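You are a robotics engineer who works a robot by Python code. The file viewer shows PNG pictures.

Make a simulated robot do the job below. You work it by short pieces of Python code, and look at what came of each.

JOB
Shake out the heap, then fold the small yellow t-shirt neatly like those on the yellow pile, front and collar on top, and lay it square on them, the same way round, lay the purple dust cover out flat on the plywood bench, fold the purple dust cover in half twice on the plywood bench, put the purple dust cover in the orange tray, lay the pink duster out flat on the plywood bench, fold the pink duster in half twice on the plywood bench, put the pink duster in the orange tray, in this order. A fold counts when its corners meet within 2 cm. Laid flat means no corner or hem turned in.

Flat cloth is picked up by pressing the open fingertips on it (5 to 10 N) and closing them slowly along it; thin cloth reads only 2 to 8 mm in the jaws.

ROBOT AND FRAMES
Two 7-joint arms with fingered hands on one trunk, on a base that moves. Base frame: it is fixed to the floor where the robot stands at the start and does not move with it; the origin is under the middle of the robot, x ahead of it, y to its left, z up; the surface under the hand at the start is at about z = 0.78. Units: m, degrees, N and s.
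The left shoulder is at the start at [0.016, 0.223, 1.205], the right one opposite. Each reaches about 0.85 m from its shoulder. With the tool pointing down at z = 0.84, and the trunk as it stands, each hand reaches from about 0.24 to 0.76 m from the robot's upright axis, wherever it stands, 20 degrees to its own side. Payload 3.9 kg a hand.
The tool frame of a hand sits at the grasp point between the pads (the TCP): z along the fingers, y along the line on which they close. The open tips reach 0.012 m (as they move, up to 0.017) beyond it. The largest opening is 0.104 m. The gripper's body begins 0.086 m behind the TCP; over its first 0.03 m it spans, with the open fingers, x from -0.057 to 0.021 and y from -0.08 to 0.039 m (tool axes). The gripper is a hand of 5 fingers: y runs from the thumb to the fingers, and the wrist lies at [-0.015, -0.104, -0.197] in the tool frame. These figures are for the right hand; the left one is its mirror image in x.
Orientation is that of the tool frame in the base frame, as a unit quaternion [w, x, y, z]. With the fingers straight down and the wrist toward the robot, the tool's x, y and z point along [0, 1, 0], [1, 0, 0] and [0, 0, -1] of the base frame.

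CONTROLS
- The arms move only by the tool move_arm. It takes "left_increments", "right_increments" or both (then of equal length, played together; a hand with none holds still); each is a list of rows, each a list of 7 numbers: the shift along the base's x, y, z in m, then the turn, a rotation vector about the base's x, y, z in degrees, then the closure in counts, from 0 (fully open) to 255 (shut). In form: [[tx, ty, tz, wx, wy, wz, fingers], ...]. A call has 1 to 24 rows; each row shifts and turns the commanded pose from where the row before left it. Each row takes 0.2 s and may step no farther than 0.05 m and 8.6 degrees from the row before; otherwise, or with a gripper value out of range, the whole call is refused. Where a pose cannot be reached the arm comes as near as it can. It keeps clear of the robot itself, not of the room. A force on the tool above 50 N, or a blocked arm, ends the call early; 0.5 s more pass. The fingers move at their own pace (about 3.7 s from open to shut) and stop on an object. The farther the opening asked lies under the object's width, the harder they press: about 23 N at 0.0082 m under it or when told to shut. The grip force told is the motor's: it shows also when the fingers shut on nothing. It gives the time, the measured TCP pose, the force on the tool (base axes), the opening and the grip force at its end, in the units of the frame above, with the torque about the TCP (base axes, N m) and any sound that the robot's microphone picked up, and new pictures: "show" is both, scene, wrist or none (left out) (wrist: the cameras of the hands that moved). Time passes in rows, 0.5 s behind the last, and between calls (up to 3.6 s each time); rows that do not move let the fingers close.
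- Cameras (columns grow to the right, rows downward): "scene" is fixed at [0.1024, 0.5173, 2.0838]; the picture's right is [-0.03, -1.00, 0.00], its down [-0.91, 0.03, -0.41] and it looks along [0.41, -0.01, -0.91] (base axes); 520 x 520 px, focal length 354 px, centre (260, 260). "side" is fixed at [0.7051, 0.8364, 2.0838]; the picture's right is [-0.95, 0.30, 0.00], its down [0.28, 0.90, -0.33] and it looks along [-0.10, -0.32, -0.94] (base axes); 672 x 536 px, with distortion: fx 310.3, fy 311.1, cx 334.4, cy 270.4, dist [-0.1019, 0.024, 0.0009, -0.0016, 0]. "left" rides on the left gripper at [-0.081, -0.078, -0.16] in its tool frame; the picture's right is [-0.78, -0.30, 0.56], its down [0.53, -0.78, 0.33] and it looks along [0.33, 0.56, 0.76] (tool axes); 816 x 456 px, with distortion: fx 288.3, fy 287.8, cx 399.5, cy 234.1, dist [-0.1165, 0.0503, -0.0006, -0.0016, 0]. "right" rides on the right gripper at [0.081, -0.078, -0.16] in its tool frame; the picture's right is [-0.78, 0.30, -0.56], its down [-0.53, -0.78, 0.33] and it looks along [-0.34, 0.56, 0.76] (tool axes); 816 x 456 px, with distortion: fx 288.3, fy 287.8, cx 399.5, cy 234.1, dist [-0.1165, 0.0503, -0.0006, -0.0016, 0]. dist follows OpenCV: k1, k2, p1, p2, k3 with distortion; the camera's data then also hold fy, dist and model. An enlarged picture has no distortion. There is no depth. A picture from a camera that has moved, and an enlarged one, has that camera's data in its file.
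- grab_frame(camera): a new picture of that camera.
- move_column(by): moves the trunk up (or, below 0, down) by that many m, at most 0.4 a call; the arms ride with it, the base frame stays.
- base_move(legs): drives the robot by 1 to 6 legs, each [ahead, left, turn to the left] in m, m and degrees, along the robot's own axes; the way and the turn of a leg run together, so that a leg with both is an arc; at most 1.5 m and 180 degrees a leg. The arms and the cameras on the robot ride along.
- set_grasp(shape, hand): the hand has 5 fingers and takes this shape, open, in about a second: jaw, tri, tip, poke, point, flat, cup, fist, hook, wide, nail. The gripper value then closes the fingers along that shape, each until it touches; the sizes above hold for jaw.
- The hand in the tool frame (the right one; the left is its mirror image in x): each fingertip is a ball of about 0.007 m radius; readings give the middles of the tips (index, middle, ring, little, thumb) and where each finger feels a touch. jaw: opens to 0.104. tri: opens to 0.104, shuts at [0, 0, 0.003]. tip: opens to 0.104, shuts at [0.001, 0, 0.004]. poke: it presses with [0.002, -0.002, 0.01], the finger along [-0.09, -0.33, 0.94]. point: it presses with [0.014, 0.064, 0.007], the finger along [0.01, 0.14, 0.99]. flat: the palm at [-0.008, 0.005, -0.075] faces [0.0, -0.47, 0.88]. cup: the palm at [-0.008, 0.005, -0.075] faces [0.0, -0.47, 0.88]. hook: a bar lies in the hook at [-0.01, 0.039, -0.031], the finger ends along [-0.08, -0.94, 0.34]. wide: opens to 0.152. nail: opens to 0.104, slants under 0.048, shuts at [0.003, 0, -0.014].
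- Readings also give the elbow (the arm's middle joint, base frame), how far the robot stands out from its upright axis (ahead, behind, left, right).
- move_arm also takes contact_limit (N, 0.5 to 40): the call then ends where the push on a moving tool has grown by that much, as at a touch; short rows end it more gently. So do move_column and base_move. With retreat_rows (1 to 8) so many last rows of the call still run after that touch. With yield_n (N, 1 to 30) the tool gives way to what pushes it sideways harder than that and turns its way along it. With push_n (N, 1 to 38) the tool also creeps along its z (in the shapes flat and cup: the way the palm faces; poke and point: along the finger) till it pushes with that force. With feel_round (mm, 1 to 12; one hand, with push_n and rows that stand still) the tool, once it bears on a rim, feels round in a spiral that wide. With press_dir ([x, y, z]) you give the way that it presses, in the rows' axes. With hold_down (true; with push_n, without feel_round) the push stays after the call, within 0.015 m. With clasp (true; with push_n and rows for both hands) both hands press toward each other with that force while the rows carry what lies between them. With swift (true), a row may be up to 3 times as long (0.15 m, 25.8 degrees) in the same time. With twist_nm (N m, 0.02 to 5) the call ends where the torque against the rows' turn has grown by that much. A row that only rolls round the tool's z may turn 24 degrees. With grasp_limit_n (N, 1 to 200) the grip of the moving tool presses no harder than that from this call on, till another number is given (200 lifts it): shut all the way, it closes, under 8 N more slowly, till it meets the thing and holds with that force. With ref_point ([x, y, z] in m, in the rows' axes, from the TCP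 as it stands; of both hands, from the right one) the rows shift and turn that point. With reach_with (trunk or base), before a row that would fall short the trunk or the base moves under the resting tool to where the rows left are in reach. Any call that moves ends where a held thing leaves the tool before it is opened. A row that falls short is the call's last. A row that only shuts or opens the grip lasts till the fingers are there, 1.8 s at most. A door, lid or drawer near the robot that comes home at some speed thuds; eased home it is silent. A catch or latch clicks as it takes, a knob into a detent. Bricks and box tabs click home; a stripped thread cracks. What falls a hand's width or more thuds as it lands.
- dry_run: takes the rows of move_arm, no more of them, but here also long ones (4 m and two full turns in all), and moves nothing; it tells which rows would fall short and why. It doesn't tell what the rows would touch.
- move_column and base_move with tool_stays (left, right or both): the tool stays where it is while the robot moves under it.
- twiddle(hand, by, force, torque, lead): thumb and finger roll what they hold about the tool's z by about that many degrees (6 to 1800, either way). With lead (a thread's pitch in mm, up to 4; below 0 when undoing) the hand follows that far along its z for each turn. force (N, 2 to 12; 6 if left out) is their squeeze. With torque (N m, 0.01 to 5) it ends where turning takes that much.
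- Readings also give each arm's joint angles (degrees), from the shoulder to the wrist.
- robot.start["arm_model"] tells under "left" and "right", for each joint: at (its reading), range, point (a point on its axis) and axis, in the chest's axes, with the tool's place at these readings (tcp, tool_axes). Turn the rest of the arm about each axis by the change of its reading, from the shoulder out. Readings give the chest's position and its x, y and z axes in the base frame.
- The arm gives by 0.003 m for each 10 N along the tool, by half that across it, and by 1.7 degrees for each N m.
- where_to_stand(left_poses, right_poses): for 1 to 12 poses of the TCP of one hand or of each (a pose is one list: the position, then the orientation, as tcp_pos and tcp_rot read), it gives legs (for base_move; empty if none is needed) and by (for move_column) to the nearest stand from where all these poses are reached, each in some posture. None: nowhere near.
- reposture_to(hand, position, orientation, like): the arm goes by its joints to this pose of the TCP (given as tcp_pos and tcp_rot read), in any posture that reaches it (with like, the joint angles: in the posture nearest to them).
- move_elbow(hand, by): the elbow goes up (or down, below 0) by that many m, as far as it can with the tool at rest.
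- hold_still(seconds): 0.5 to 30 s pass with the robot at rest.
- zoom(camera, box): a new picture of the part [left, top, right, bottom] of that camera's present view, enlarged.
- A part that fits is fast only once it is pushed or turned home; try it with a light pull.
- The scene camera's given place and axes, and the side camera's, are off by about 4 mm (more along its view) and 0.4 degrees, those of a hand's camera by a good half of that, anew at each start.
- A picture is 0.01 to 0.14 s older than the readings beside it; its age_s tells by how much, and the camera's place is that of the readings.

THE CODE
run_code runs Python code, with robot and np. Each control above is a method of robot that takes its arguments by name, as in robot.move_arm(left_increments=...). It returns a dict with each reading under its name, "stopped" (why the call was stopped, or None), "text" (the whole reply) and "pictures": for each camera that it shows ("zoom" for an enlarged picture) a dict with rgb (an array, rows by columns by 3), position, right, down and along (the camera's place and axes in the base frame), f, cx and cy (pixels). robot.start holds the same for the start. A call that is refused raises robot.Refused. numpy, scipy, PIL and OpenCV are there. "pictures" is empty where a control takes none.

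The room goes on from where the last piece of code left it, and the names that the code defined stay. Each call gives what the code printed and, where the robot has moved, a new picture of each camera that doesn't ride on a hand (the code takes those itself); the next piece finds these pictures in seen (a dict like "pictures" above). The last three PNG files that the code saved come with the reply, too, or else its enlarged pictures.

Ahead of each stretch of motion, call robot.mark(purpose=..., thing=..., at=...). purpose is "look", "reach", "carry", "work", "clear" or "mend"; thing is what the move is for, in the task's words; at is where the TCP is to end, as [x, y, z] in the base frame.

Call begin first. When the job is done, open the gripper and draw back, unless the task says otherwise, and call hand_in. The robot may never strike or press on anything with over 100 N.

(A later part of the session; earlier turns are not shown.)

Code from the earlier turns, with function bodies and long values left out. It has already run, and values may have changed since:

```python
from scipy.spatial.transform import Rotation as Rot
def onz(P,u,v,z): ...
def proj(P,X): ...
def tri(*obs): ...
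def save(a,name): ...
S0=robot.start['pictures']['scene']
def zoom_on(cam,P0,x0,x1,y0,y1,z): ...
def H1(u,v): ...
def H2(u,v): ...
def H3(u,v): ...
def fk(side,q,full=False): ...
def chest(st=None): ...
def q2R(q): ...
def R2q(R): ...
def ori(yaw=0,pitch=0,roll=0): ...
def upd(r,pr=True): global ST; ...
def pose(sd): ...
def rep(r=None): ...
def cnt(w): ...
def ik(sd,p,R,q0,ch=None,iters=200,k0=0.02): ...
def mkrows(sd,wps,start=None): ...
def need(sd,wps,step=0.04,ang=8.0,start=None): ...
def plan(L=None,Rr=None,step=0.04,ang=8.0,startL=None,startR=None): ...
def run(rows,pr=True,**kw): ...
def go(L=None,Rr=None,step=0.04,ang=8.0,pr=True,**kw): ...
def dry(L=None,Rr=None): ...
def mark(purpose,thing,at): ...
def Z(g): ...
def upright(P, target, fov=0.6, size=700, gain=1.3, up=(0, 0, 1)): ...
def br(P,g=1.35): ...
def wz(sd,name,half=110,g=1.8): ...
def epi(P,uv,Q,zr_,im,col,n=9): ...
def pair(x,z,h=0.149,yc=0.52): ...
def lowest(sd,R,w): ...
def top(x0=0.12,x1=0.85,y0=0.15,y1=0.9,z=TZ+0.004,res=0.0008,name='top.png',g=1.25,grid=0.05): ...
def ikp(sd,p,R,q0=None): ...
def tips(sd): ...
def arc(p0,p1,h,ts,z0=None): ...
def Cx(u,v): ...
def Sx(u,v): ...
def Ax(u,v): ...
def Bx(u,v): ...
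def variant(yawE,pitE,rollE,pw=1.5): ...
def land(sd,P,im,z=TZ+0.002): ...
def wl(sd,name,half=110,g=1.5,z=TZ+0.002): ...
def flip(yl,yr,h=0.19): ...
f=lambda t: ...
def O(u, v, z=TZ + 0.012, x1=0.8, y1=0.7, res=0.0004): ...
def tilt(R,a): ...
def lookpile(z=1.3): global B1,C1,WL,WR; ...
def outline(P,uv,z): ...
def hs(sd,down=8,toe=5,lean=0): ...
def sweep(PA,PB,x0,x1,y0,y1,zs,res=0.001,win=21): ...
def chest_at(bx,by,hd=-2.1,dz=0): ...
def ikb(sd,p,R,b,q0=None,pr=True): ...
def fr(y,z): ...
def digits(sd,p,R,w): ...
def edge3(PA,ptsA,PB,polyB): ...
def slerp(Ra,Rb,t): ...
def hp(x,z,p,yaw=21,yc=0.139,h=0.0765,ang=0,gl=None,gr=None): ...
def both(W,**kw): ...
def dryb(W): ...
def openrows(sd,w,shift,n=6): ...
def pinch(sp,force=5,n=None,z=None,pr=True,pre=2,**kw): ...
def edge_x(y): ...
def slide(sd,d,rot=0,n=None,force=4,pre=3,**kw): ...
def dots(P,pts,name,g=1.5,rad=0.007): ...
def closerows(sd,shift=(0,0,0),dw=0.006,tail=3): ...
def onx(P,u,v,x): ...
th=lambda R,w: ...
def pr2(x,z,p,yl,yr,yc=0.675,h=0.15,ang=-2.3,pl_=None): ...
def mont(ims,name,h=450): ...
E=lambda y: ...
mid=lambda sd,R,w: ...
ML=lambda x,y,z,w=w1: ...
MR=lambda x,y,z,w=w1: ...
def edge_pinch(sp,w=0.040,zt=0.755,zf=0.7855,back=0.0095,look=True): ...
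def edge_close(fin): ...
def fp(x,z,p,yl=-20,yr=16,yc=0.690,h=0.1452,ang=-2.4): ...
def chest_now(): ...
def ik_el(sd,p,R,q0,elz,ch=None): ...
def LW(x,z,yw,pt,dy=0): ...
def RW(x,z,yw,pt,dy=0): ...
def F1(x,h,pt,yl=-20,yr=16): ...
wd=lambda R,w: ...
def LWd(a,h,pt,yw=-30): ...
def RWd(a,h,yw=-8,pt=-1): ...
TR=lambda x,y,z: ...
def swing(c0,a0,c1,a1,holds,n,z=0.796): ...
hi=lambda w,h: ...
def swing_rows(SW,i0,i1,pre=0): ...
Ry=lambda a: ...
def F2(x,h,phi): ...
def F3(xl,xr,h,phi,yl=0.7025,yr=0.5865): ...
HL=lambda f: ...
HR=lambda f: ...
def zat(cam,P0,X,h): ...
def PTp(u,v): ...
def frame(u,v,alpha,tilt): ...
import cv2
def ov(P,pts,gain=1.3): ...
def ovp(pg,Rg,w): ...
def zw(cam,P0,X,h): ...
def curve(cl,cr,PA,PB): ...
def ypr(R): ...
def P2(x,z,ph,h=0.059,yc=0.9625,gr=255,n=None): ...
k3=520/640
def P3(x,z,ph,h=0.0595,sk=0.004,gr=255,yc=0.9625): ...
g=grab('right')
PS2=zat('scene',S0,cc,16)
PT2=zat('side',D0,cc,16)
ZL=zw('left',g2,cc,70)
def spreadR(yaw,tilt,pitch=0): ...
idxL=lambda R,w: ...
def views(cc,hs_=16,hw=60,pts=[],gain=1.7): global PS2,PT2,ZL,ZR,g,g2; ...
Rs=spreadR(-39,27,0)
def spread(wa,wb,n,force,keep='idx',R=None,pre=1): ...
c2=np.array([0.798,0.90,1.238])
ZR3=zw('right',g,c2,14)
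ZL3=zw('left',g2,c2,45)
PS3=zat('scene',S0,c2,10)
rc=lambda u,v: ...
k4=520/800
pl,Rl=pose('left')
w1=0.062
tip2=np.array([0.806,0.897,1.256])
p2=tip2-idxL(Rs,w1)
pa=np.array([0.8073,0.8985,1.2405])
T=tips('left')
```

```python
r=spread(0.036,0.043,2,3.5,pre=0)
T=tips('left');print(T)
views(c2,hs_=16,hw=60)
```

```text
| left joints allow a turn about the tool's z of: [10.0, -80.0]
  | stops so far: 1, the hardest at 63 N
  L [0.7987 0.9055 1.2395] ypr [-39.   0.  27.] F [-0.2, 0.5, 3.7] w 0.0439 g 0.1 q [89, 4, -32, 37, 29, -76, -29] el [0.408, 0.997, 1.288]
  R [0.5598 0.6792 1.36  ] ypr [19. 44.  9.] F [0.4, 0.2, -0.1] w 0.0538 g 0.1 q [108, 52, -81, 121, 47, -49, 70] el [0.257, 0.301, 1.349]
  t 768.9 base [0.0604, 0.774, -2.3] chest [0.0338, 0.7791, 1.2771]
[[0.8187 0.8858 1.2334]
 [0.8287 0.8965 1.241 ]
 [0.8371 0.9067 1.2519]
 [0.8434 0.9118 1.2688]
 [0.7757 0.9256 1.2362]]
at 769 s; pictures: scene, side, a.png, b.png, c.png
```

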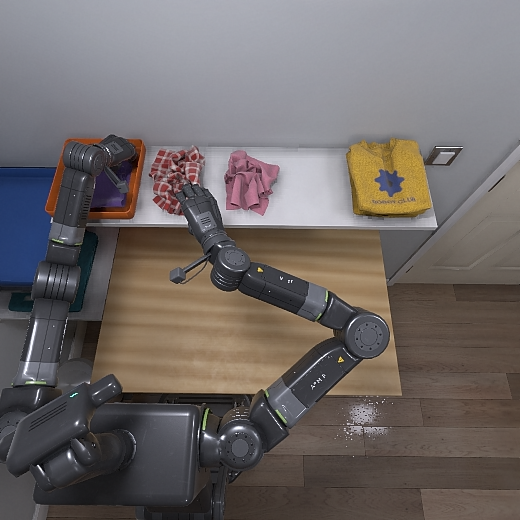

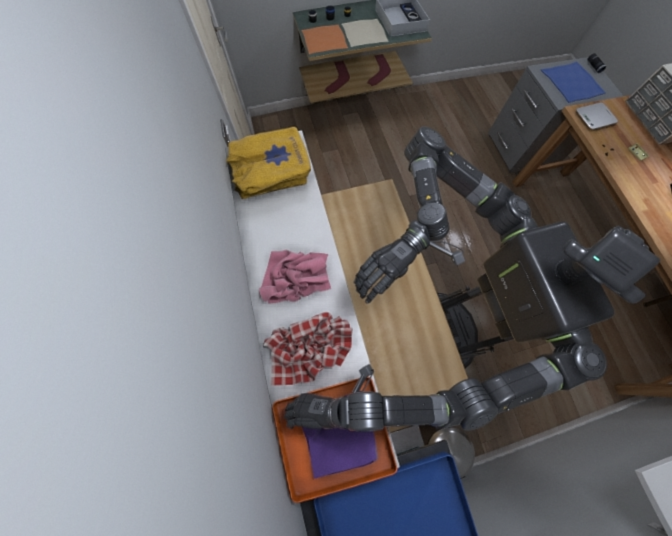

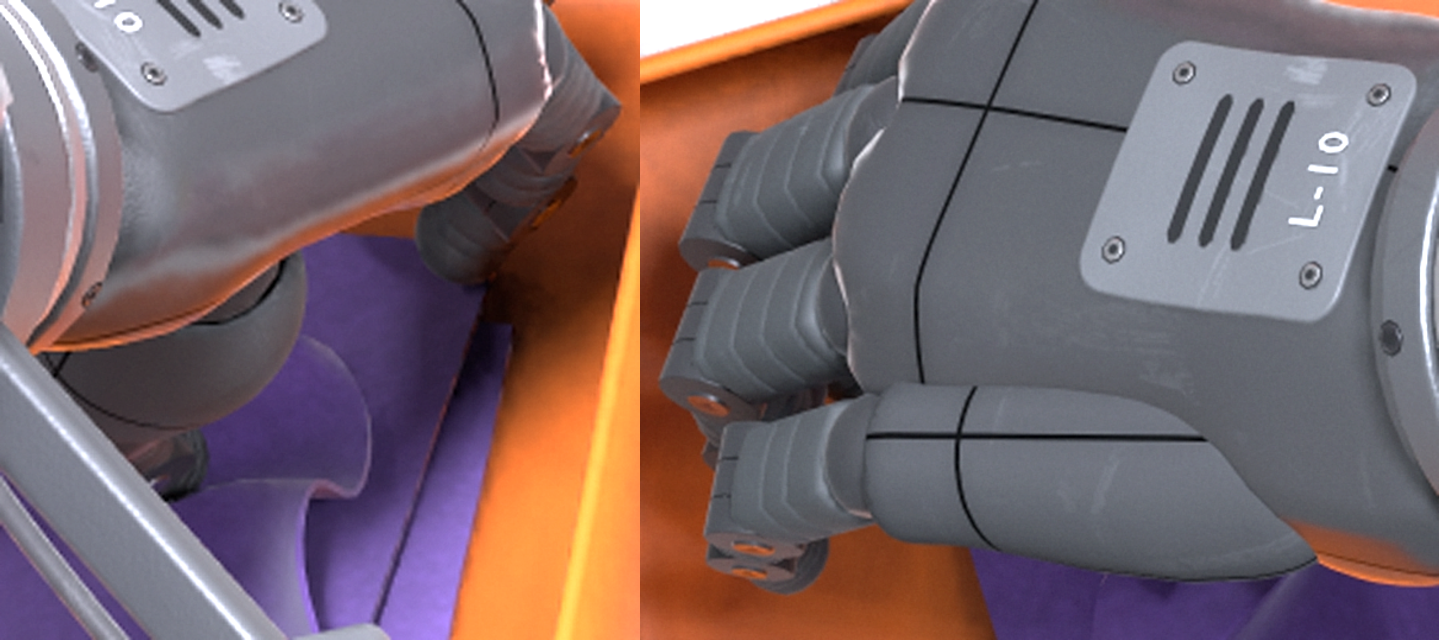

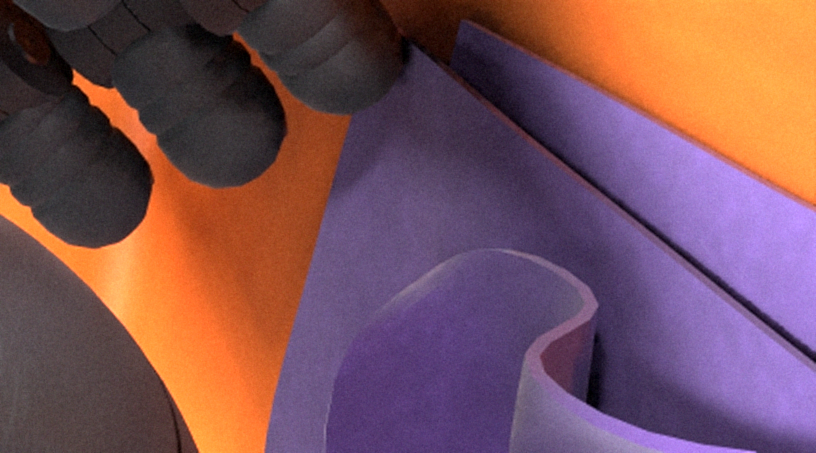

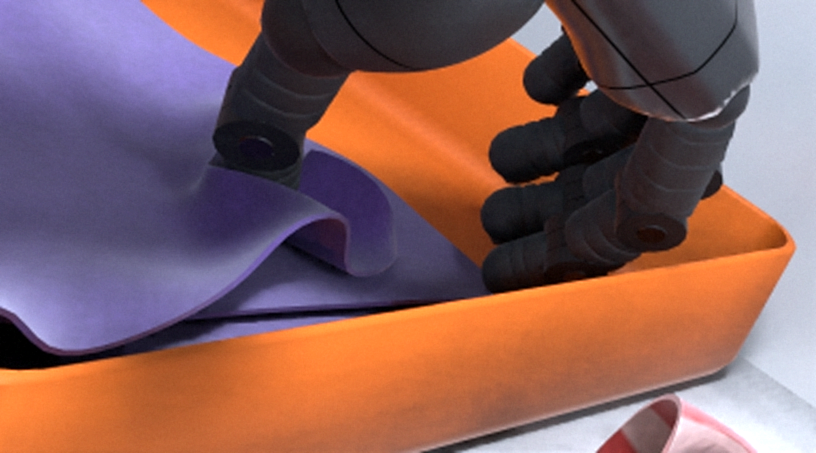

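```python
def match(PA,ptsA,PB,poly):
    poly=np.array(poly,float);tt=np.linspace(0,len(poly)-1,200);cd=np.stack([np.interp(tt,range(len(poly)),poly[:,i]) for i in (0,1)],1);out=[]
    for a in ptsA:
        e,b=min((sum(tri((PA,*a),(PB,*c))[1]),tuple(c)) for c in cd);X=tri((PA,*a),(PB,*b))[0];out.append(X);print(a,np.round(b),X.round(4),round(e,4))
    return out
sp=np.array([(300,337),(320,342),(338,355),(355,380),(368,410),(372,440),(367,470),(356,497),(335,490),(312,483),(305,520)])*k3
o=match(ZL,[(330,410),(345,355),(375,315),(420,278),(460,255),(495,249),(540,259),(575,280),(597,303),(530,360)],PS2,sp)
ZR3=zw('right',g,np.array([0.793,0.905,1.238]),14);im=ov(ZR3,[],3.0);save(cv2.resize(im[100:380,150:650],None,fx=2.4,fy=2.4,interpolation=cv2.INTER_CUBIC),'c.png')
PS3=zat('scene',S0,np.array([0.793,0.905,1.238]),8);mont([ov(PS3,[],2.8)],'a.png',h=800)
```

```text
(330, 410) [248. 422.] [0.7121 0.873  1.3019] 0.0056
(345, 355) [248. 422.] [0.7143 0.8729 1.2998] 0.0034
(375, 315) [248. 422.] [0.7172 0.8734 1.2964] 0.0014
(420, 278) [251. 404.] [0.7301 0.8778 1.2848] 0.0
(460, 255) [261. 278.] [0.8073 0.9072 1.2237] 0.0
(495, 249) [270. 398.] [0.7437 0.8816 1.2693] 0.0
(540, 259) [274. 399.] [0.7518 0.8857 1.2586] 0.0
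(575, 280) [271. 398.] [0.7615 0.8916 1.2466] 0.0
(597, 303) [264. 281.] [0.8674 0.9402 1.1496] 0.0
(530, 360) [248. 422.] [0.7386 0.8862 1.2688] 0.002
at 769 s; pictures: c.png, a.png
```

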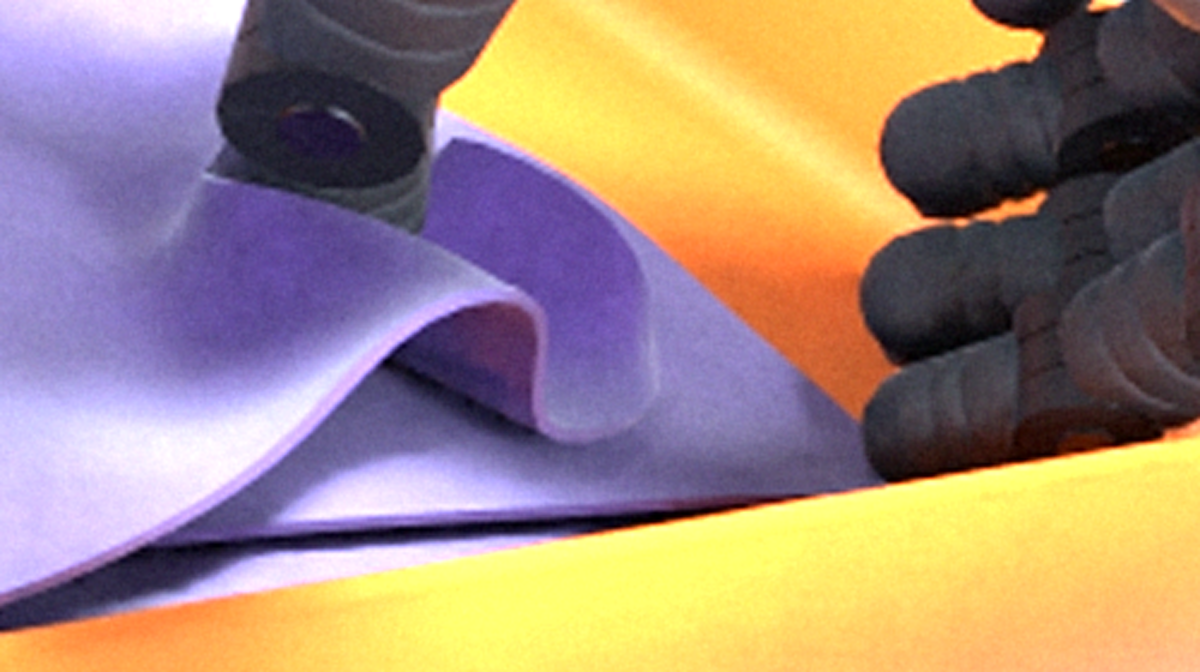

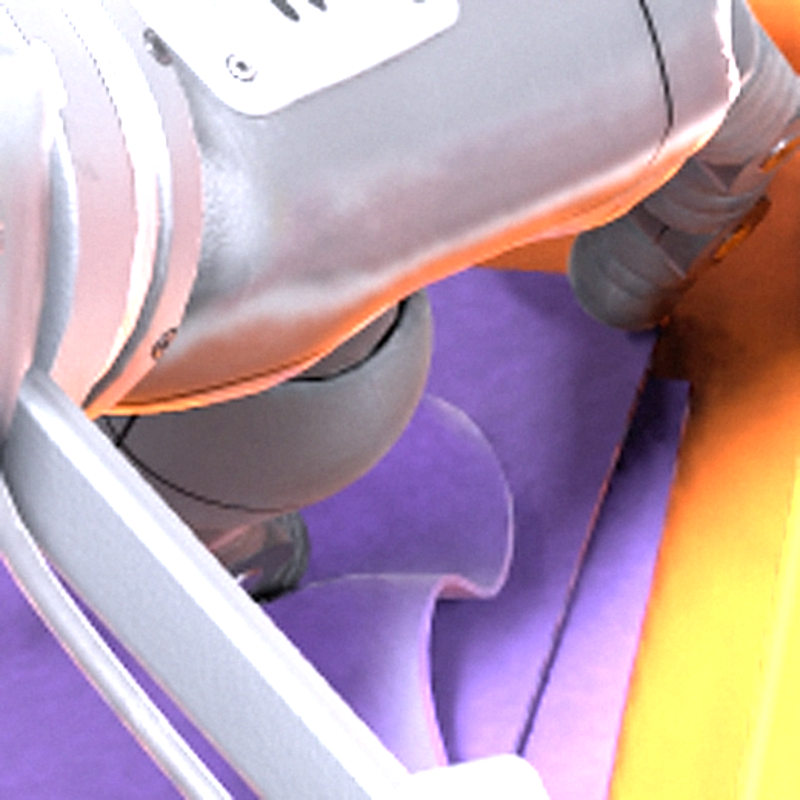

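```python
def dense(p,n=200):
    p=np.array(p,float);tt=np.linspace(0,len(p)-1,n);return np.stack([np.interp(tt,range(len(p)),p[:,i]) for i in (0,1)],1)
pR=dense([rc(*p) for p in [(540,400),(542,428),(570,441),(610,435),(645,415),(658,380),(655,330),(645,270),(615,220),(570,185),(510,152),(455,137)]])
pS=dense(np.array([(490,597),(507,570),(512,520),(505,470),(488,440),(465,415),(435,397)])*k4)
X0,e=tri((ZL,597,305),(ZR3,*rc(545,430)),(PS3,490*k4,597*k4));print(X0,e)
X0=onz(ZL,597,305,1.232);print(X0)
oR=np.array(rc(545,430))-proj(ZR3,X0);oS=np.array([490*k4,597*k4])-proj(PS3,X0);print(oR,oS)
for a in [(575,280),(540,259),(495,249),(460,256),(420,278),(375,315),(345,355),(330,410)]:
    res=[]
    for z in np.arange(1.228,1.256,0.001):
        X=onz(ZL,*a,z);dR=np.min(np.linalg.norm(pR-(proj(ZR3,X)+oR),axis=1));dS=np.min(np.linalg.norm(pS-(proj(PS3,X)+oS),axis=1));res.append((z,dR,dS,X))
    b=min(res,key=lambda t:t[1]+t[2]);bs=min(res,key=lambda t:t[2]);br_=min(res,key=lambda t:t[1])
    print(a,b[3].round(4),round(b[1],1),round(b[2],1),'scene z',round(bs[0],3),'right z',round(br_[0],3),'d thumb',round(float(np.linalg.norm(b[3]-T[4]+[0,0,0.006])),4))
```

```text
[0.7713 0.8962 1.2337] [0.0023, 0.0007, 0.0017]
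[0.7747 0.8996 1.232 ]
[8.1986 6.3117] [22.2494 13.5439]
(575, 280) [0.7795 0.8991 1.231 ] 1.2 2.6 scene z 1.234 right z 1.23 d thumb 0.0267
(540, 259) [0.7851 0.8991 1.231 ] 0.1 1.8 scene z 1.245 right z 1.231 d thumb 0.0281
(495, 249) [0.7858 0.8982 1.236 ] 0.2 4.9 scene z 1.228 right z 1.243 d thumb 0.0297
(460, 256) [0.8016 0.9051 1.228 ] 7.1 1.3 scene z 1.228 right z 1.233 d thumb 0.0331
(420, 278) [0.8052 0.9088 1.23  ] 5.2 0.9 scene z 1.23 right z 1.228 d thumb 0.0339
(375, 315) [0.7994 0.9101 1.239 ] 5.6 17.9 scene z 1.24 right z 1.228 d thumb 0.0296
(345, 355) [0.7962 0.9128 1.244 ] 8.2 44.4 scene z 1.249 right z 1.235 d thumb 0.0278
(330, 410) [0.7987 0.9197 1.243 ] 4.5 79.2 scene z 1.255 right z 1.24 d thumb 0.0269
at 769 s; pictures: none, as the robot has not moved
```

```python
def about_thumb(seq,force=3.5,start=None):
    pl,Rl=pose('left');wa=start[1];Ra=spreadR(-39,27,start[0]);rows=[]
    for pit,w in seq:
        Rb=spreadR(-39,27,pit);d=th(Ra,wa)-th(Rb,w);rv=Rot.from_matrix(Rb@Ra.T).as_rotvec(degrees=True)
        rows.append([*d,*rv,cnt(w)]);Ra,wa=Rb,w
    return run({'left_increments':rows},push_n=force,press_dir=[0,0,-1])
r=about_thumb([(3,0.044),(6,0.044),(8.5,0.040),(11,0.036),(13.5,0.032),(15.5,0.028),(17.5,0.024),(19,0.020),(19,0.020)],start=(0,0.044))
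T=tips('left');print(T)
views(np.array([0.797,0.905,1.238]),hs_=16,hw=60)
```

```text
| left joints allow a turn about the tool's z of: [50.0, -110.0]
  | stops so far: 1, the hardest at 63 N
  L [0.7879 0.9147 1.2398] ypr [-39.  19.  27.] F [-0.4, 0.2, 1.4] w 0.017 g 4.4 q [72, 13, -26, 68, 28, -70, -19] el [0.394, 1.054, 1.197]
  R [0.5605 0.6795 1.3596] ypr [19. 44.  9.] F [0.3, -0.1, -0.2] w 0.0538 g 0.0 q [108, 52, -81, 121, 47, -49, 70] el [0.258, 0.301, 1.348]
  t 771.3 base [0.0604, 0.774, -2.3] chest [0.0343, 0.7793, 1.2771]
[[0.795  0.9039 1.2389]
 [0.8064 0.9155 1.247 ]
 [0.8097 0.9286 1.2559]
 [0.8119 0.9372 1.2735]
 [0.7844 0.9162 1.2393]]
at 771 s; pictures: scene, side, a.png, b.png, c.png
```

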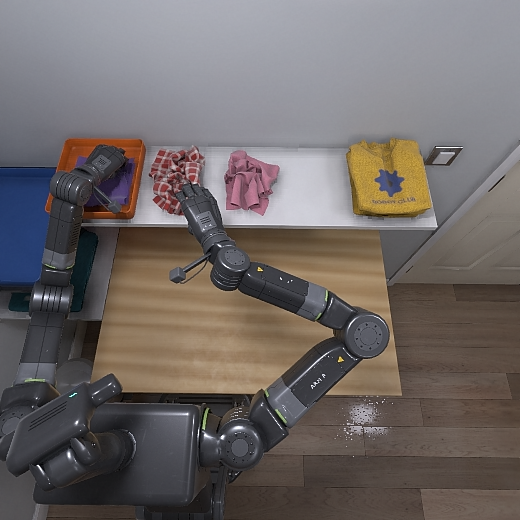

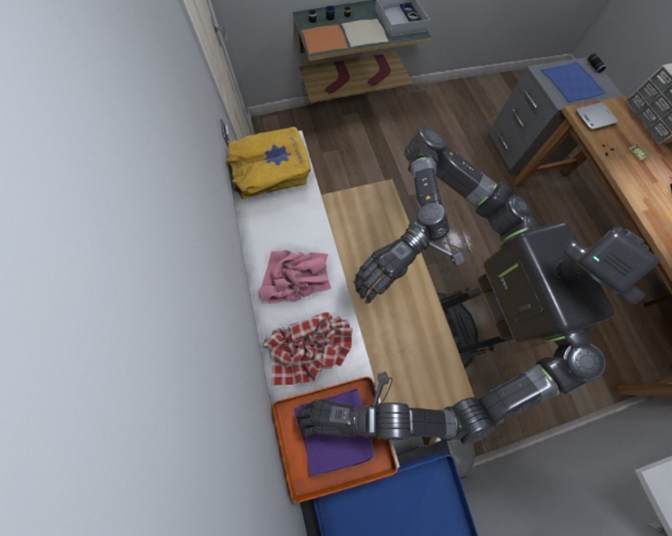

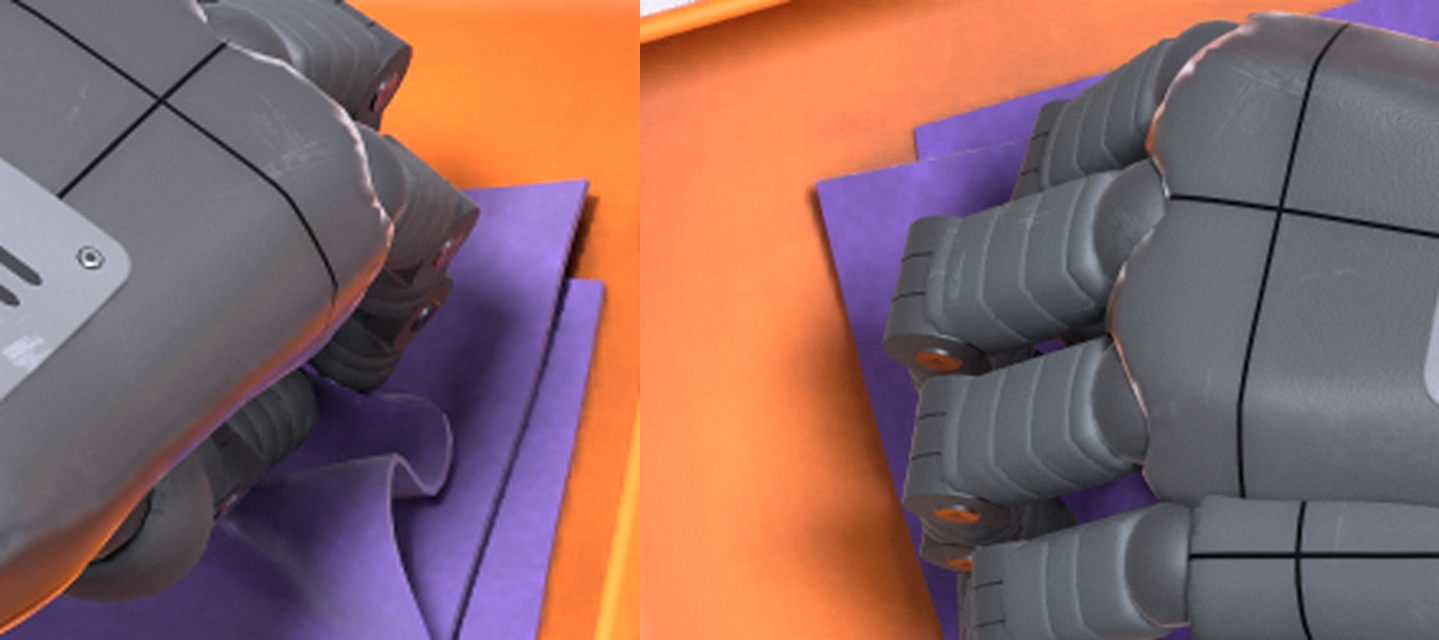

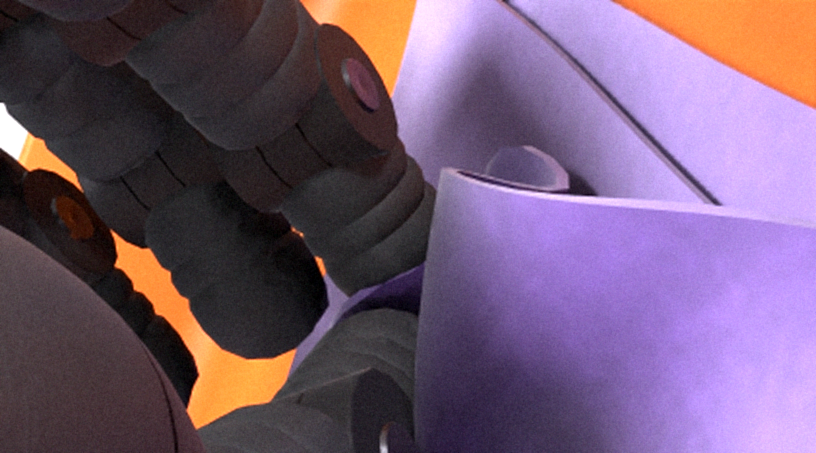

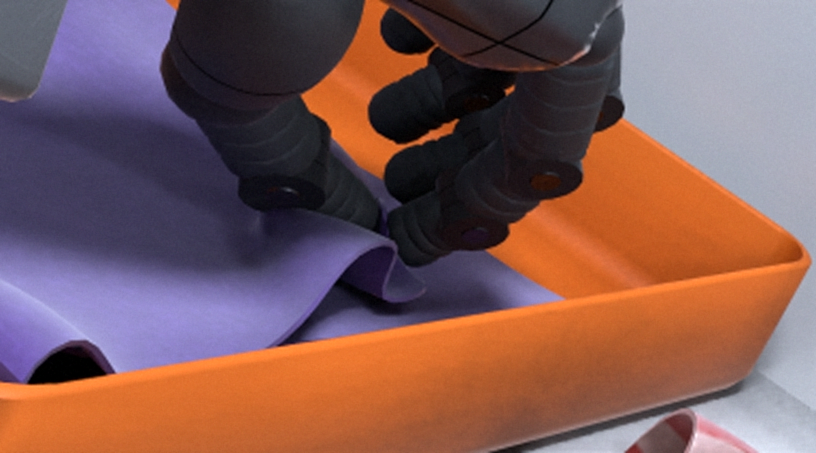

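```python
print('A',onz(PT2,*PTp(817,184),1.231),'B',onz(PT2,*PTp(916,128),1.229))
c3=np.array([0.79,0.905,1.236])
ZR3=zw('right',g,c3,14);im=ov(ZR3,[],3.0);save(cv2.resize(im[100:380,150:650],None,fx=2.4,fy=2.4,interpolation=cv2.INTER_CUBIC),'c.png')
PS3=zat('scene',S0,c3,8);mont([ov(PS3,[],2.8)],'a.png',h=800)
print('\n'.join(l for l in r['text'].split('\n') if l.startswith('left')))
```

```text
A [0.8264 0.8761 1.231 ] B [0.8104 0.8732 1.229 ]
left_tcp_pos: [0.7879, 0.9147, 1.2398]
left_tcp_rot: [0.046, 0.85, 0.447, 0.275]
left_wrist_force: [-0.4, 0.2, 1.4]
left_ft_torque: [-0.01, 0.03, -0.02]
left_width: 0.017
left_gripper_force: 4.4
left_shape: jaw
left_fingertips: [[-0.0057, 0.0114, 0.0026], [0.012, 0.0154, 0.0035], [0.0276, 0.0129, -0.0002], [0.0428, 0.0151, -0.0125], [-0.0006, -0.0036, -0.0011]]
left_joint angles: [72.2, 13.0, -26.5, 67.7, 28.4, -69.7, -19.4]
left_elbow: [0.394, 1.054, 1.197]
left joints allow a turn about the tool's z of: [50.0, -110.0]
at 771 s; pictures: c.png, a.png
```

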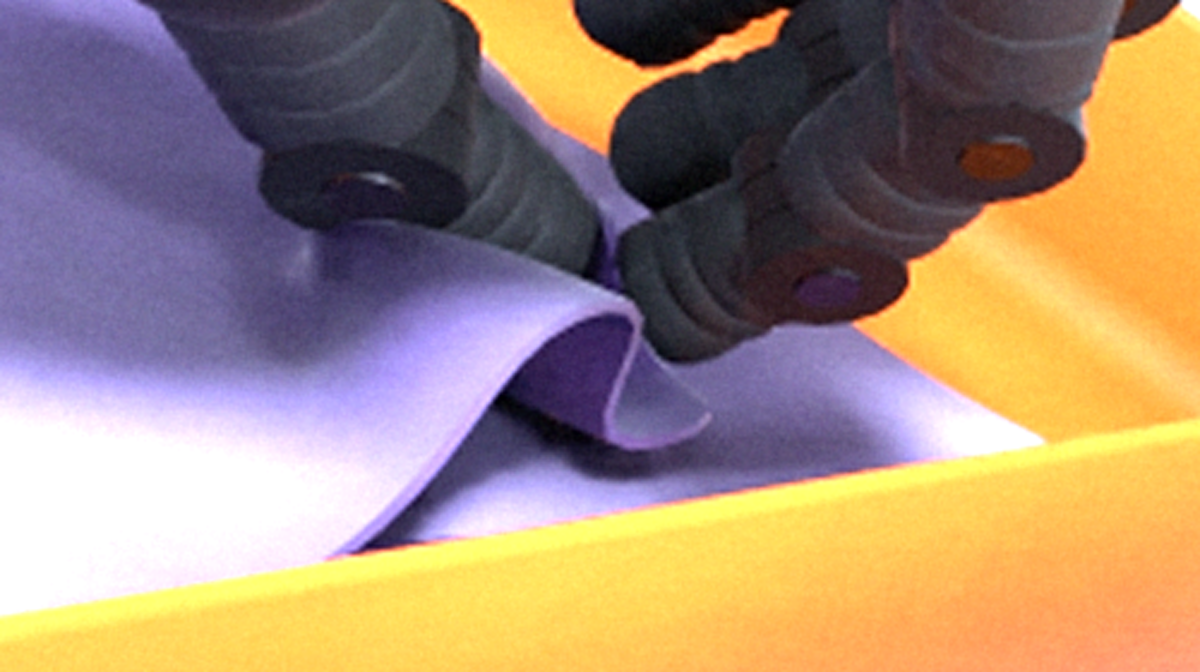

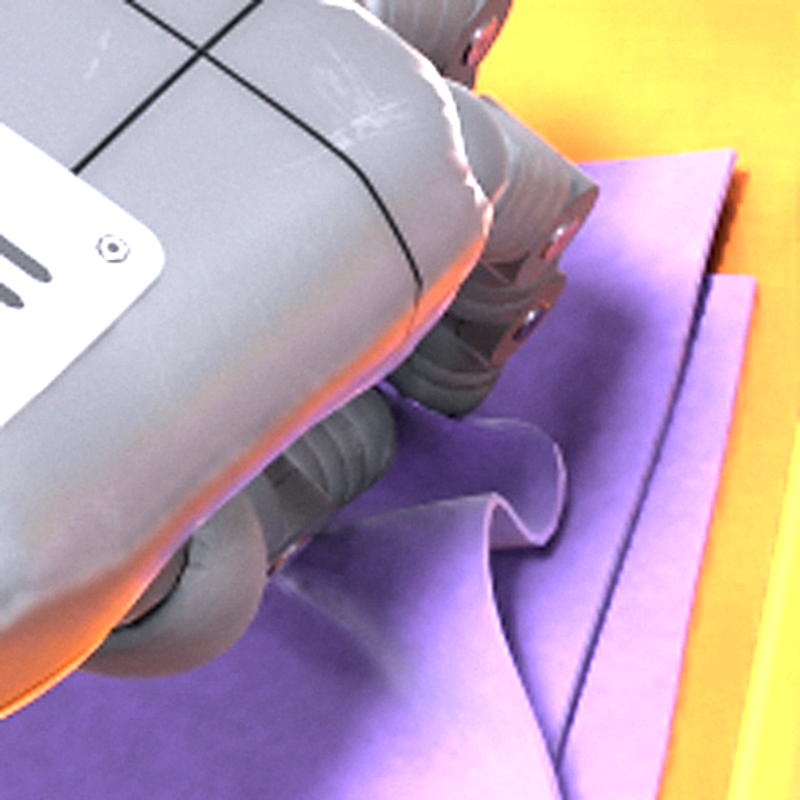

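```python
pl,Rl=pose('left')
r=go([(pl+[0,0,0.001],Rl,255,2),(pl+[0.003,-0.002,0.011],Rl,255,3),(pl+[0.014,-0.010,0.015],Rl,255,4)],None,grasp_limit_n=2)
T=tips('left');print(T)
c3=np.array([0.808,0.895,1.245])
views(c3,hs_=13,hw=60,gain=2.0)
ZR3=zw('right',g,c3,14);im=ov(ZR3,[],2.8);save(cv2.resize(im[100:380,150:650],None,fx=2.4,fy=2.4,interpolation=cv2.INTER_CUBIC),'c.png')
```

```text
STOPPED: stopped in row 6 (left hand): the held thing left the tool; the commanded pose is now the measured one
  | left joints allow a turn about the tool's z of: [40.0, -110.0]
  | stops so far: 1, the hardest at 63 N
  | stopped in row 6 (left hand): the held thing left the tool; the commanded pose is now the measured one
  L [0.7932 0.9103 1.2517] ypr [-39.  19.  27.] F [-0.4, 0.2, 0.7] w 0.0038 g 0.0 q [75, 12, -27, 65, 28, -70, -20] el [0.398, 1.047, 1.209]
  R [0.5602 0.6794 1.3599] ypr [19. 44.  9.] F [0.2, -0.2, -0.3] w 0.0538 g 0.1 q [108, 52, -81, 121, 47, -49, 70] el [0.257, 0.301, 1.349]
  t 772.8 base [0.0604, 0.774, -2.3] chest [0.0342, 0.7792, 1.2771]
[[0.799  0.9008 1.2482]
 [0.8085 0.9131 1.2557]
 [0.8089 0.9292 1.2653]
 [0.8113 0.9371 1.2826]
 [0.7873 0.9168 1.2458]]
at 773 s; pictures: scene, side, a.png, b.png, c.png
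```

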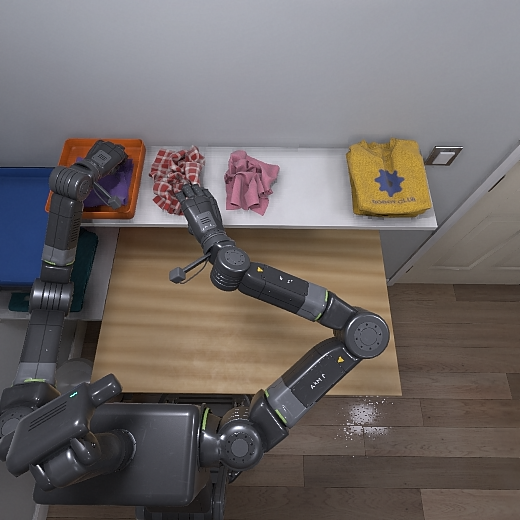

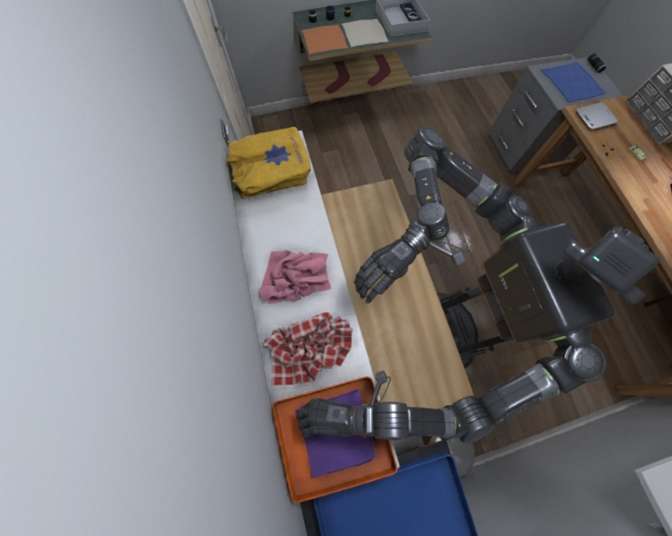

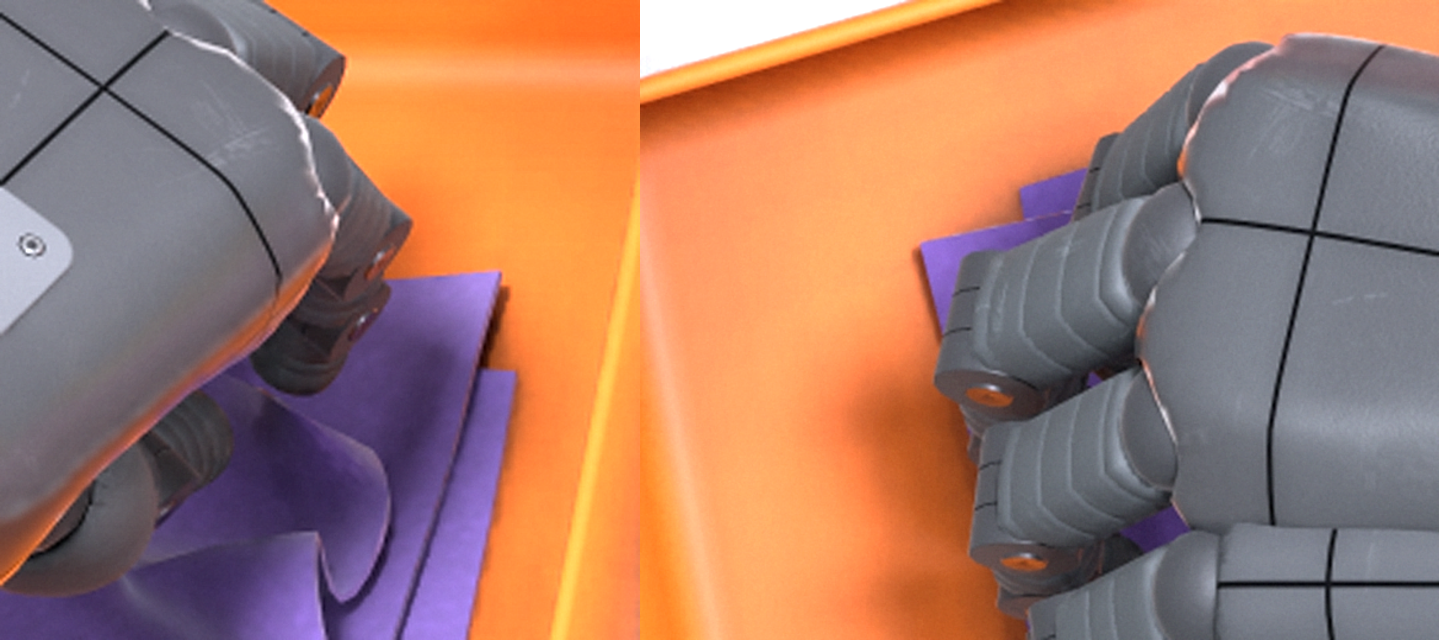

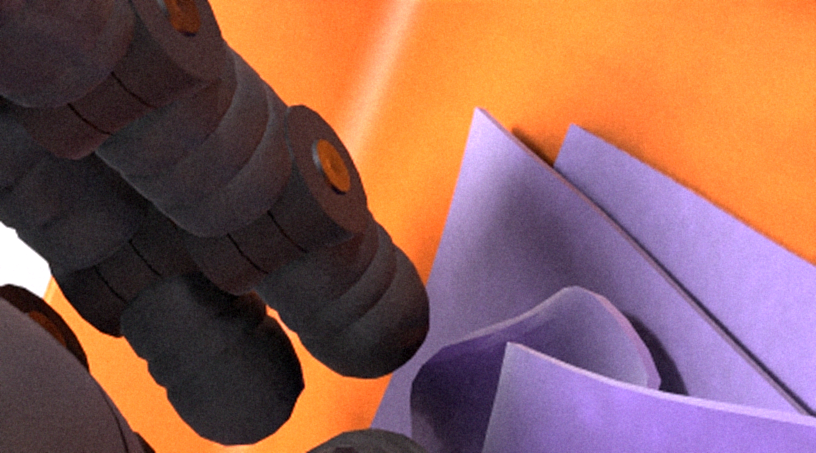

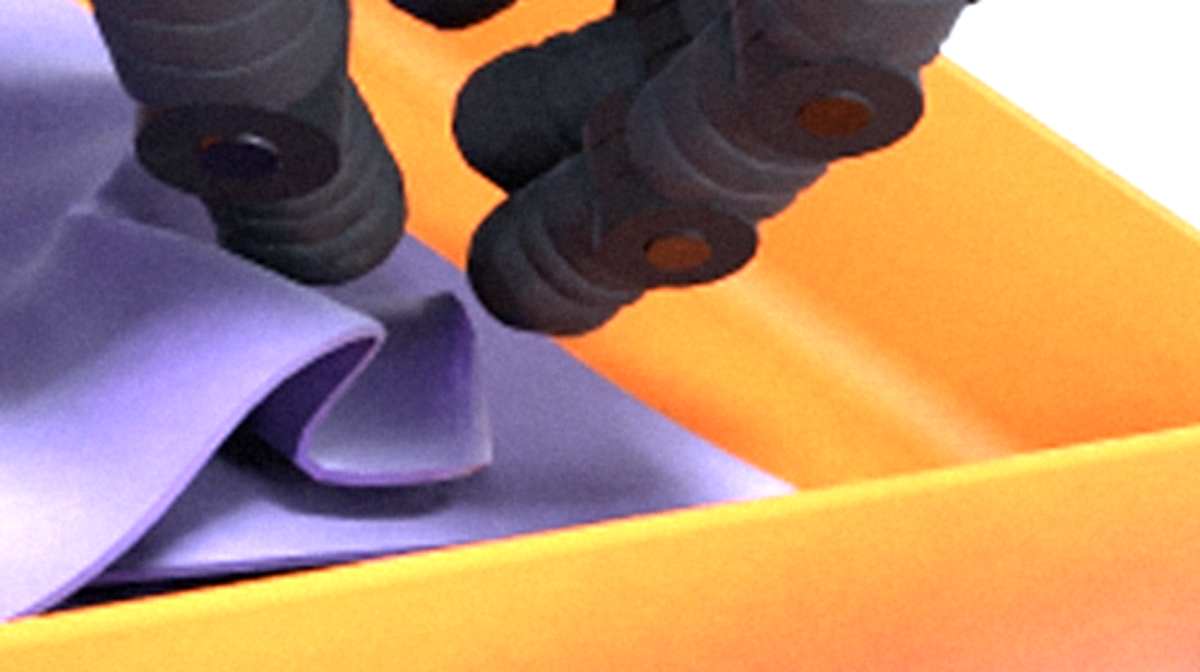

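```python
for nm,p in (('crease R',(382,475)),('crease L',(240,385)),('valley',(345,600)),('A',(500,271)),('B',(516,371))):
    print(nm,onz(PS2,p[0]*k3,p[1]*k3,1.238 if 'crease' in nm else 1.231))
print('crease R',tri((ZL,572,287),(ZR3,*rc(490,462)),(PS2,382*k3,475*k3)))
print('A',tri((ZL,480,107),(PS2,500*k3,271*k3),(PT2,*PTp(920,243))),'B',tri((ZL,572,124),(PS2,516*k3,371*k3),(PT2,*PTp(1020,188))))
print('ridge',tri((ZL,508,343),(ZR3,*rc(382,333)),(PS2,318*k3,533*k3)))
tgt=np.array([0.797,0.90,1.236]);camp=np.array([0.081,-0.078,-0.16]);cr_=np.array([-0.78,0.30,-0.56]);cd_=np.array([-0.53,-0.78,0.33]);ca_=np.array([-0.34,0.56,0.76])
best=[];R_now=pose('right')[1]
for yaw in range(0,61,10):
  for pit in range(20,81,10):
    for rol in range(-10,71,10):
      R=ori(yaw,pit,rol)
      for x in (0.62,0.65,0.68):
        for y in (0.58,0.64,0.70):
          for z in (1.42,1.47,1.52):
            cam=np.array([x,y,z]);p=cam-R@camp;wr=p+R@[-0.015,-0.104,-0.197];d=tgt-cam
            if np.linalg.norm(wr-[0.067,0.551,1.28])>0.615 or p[0]>0.81 or p[1]>0.77 or p[2]<1.36: continue
            if 1.231+(0.895-0.847)*(-d[2]/d[1])<1.268: continue
            dt=R.T@d;zz=dt@ca_
            if zz<=0: continue
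            u_=399.5+270*(dt@cr_)/zz;v_=234+270*(dt@cd_)/zz
            if not(40<u_<330 and 40<v_<420): continue
            az=np.degrees(np.arctan2(d[1],d[0]));ang=np.degrees(np.linalg.norm(Rot.from_matrix(R@R_now.T).as_rotvec()))
            best.append((az-ang*0.15-np.linalg.norm(d)*30,az,ang,yaw,pit,rol,cam,p.round(3),round(u_),round(v_)))
best.sort(key=lambda t:-t[0])
for b in best[:6]: print(b)
```

```text
crease R [0.7852 0.8875 1.238 ]
crease L [0.8027 0.9109 1.238 ]
valley [0.7678 0.8933 1.231 ]
A [0.8291 0.8771 1.231 ]
B [0.8098 0.8725 1.231 ]
crease R (array([0.7907, 0.8918, 1.2326]), [0.002, 0.0004, 0.0019])
A (array([0.8255, 0.8793, 1.2338]), [0.0026, 0.0035, 0.0015]) B (array([0.8098, 0.8766, 1.2297]), [0.0027, 0.0037, 0.0016])
ridge (array([0.7679, 0.894 , 1.2482]), [0.0029, 0.0003, 0.0026])
(np.float64(48.38959781786536), np.float64(65.32713262988753), np.float64(22.437066739897034), 0, 30, 30, array([0.65, 0.58, 1.52]), array([0.807, 0.59 , 1.404]), 75, 323)
(np.float64(47.54211516476626), np.float64(65.32713262988753), np.float64(28.086951093891024), 0, 30, 40, array([0.65, 0.58, 1.52]), array([0.805, 0.621, 1.408]), 157, 351)
(np.float64(47.184609409916746), np.float64(65.32713262988753), np.float64(30.47032279288778), 0, 20, 30, array([0.65, 0.58, 1.52]), array([0.785, 0.59 , 1.378]), 120, 276)
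(np.float64(46.50836970475545), np.float64(61.05192179586603), np.float64(4.353558281674398), 20, 40, 10, array([0.62, 0.58, 1.52]), array([0.798, 0.589, 1.439]), 57, 263)
(np.float64(46.484365354317916), np.float64(65.32713262988753), np.float64(35.13861649687998), 0, 20, 40, array([0.65, 0.58, 1.52]), array([0.783, 0.621, 1.383]), 190, 307)
(np.float64(45.796142058429), np.float64(61.05192179586603), np.float64(9.101742590517452), 10, 40, 20, array([0.62, 0.58, 1.52]), array([0.795, 0.589, 1.434]), 56, 306)
at 773 s; pictures: none, as the robot has not moved
```

```python
pl,Rl=pose('left')
mark('look','purple dust cover',(pl+[-0.01,0.075,0.025]).tolist())
r=go([(pl+[0,0.004,0.018],Rl,cnt(0.012),2),(pl+[-0.01,0.075,0.028],spreadR(-39,27,12),cnt(0.03),4)],None,grasp_limit_n=200)
c3=np.array([0.797,0.90,1.236])
views(c3,hs_=14,hw=45,gain=1.7)
ZR3=zw('right',g,c3,14);im=ov(ZR3,[],2.3);save(cv2.resize(im[100:380,150:650],None,fx=2.4,fy=2.4,interpolation=cv2.INTER_CUBIC),'c.png')
```

```text
| left joints allow a turn about the tool's z of: [30.0, -110.0]
  | stops so far: 1, the hardest at 63 N
  L [0.7835 0.9847 1.2796] ypr [-39.  12.  27.] F [-0.5, 0.1, 0.9] w 0.0288 g 0.1 q [81, 17, -25, 60, 34, -77, -29] el [0.398, 1.076, 1.244]
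  R [0.5601 0.6798 1.3599] ypr [19. 44.  9.] F [0.2, 0.0, -0.2] w 0.0538 g 0.0 q [108, 52, -81, 121, 47, -49, 70] el [0.257, 0.301, 1.349]
  t 775.3 base [0.0604, 0.774, -2.3] chest [0.0342, 0.7796, 1.2771]
at 775 s; pictures: scene, side, a.png, b.png, c.png
```

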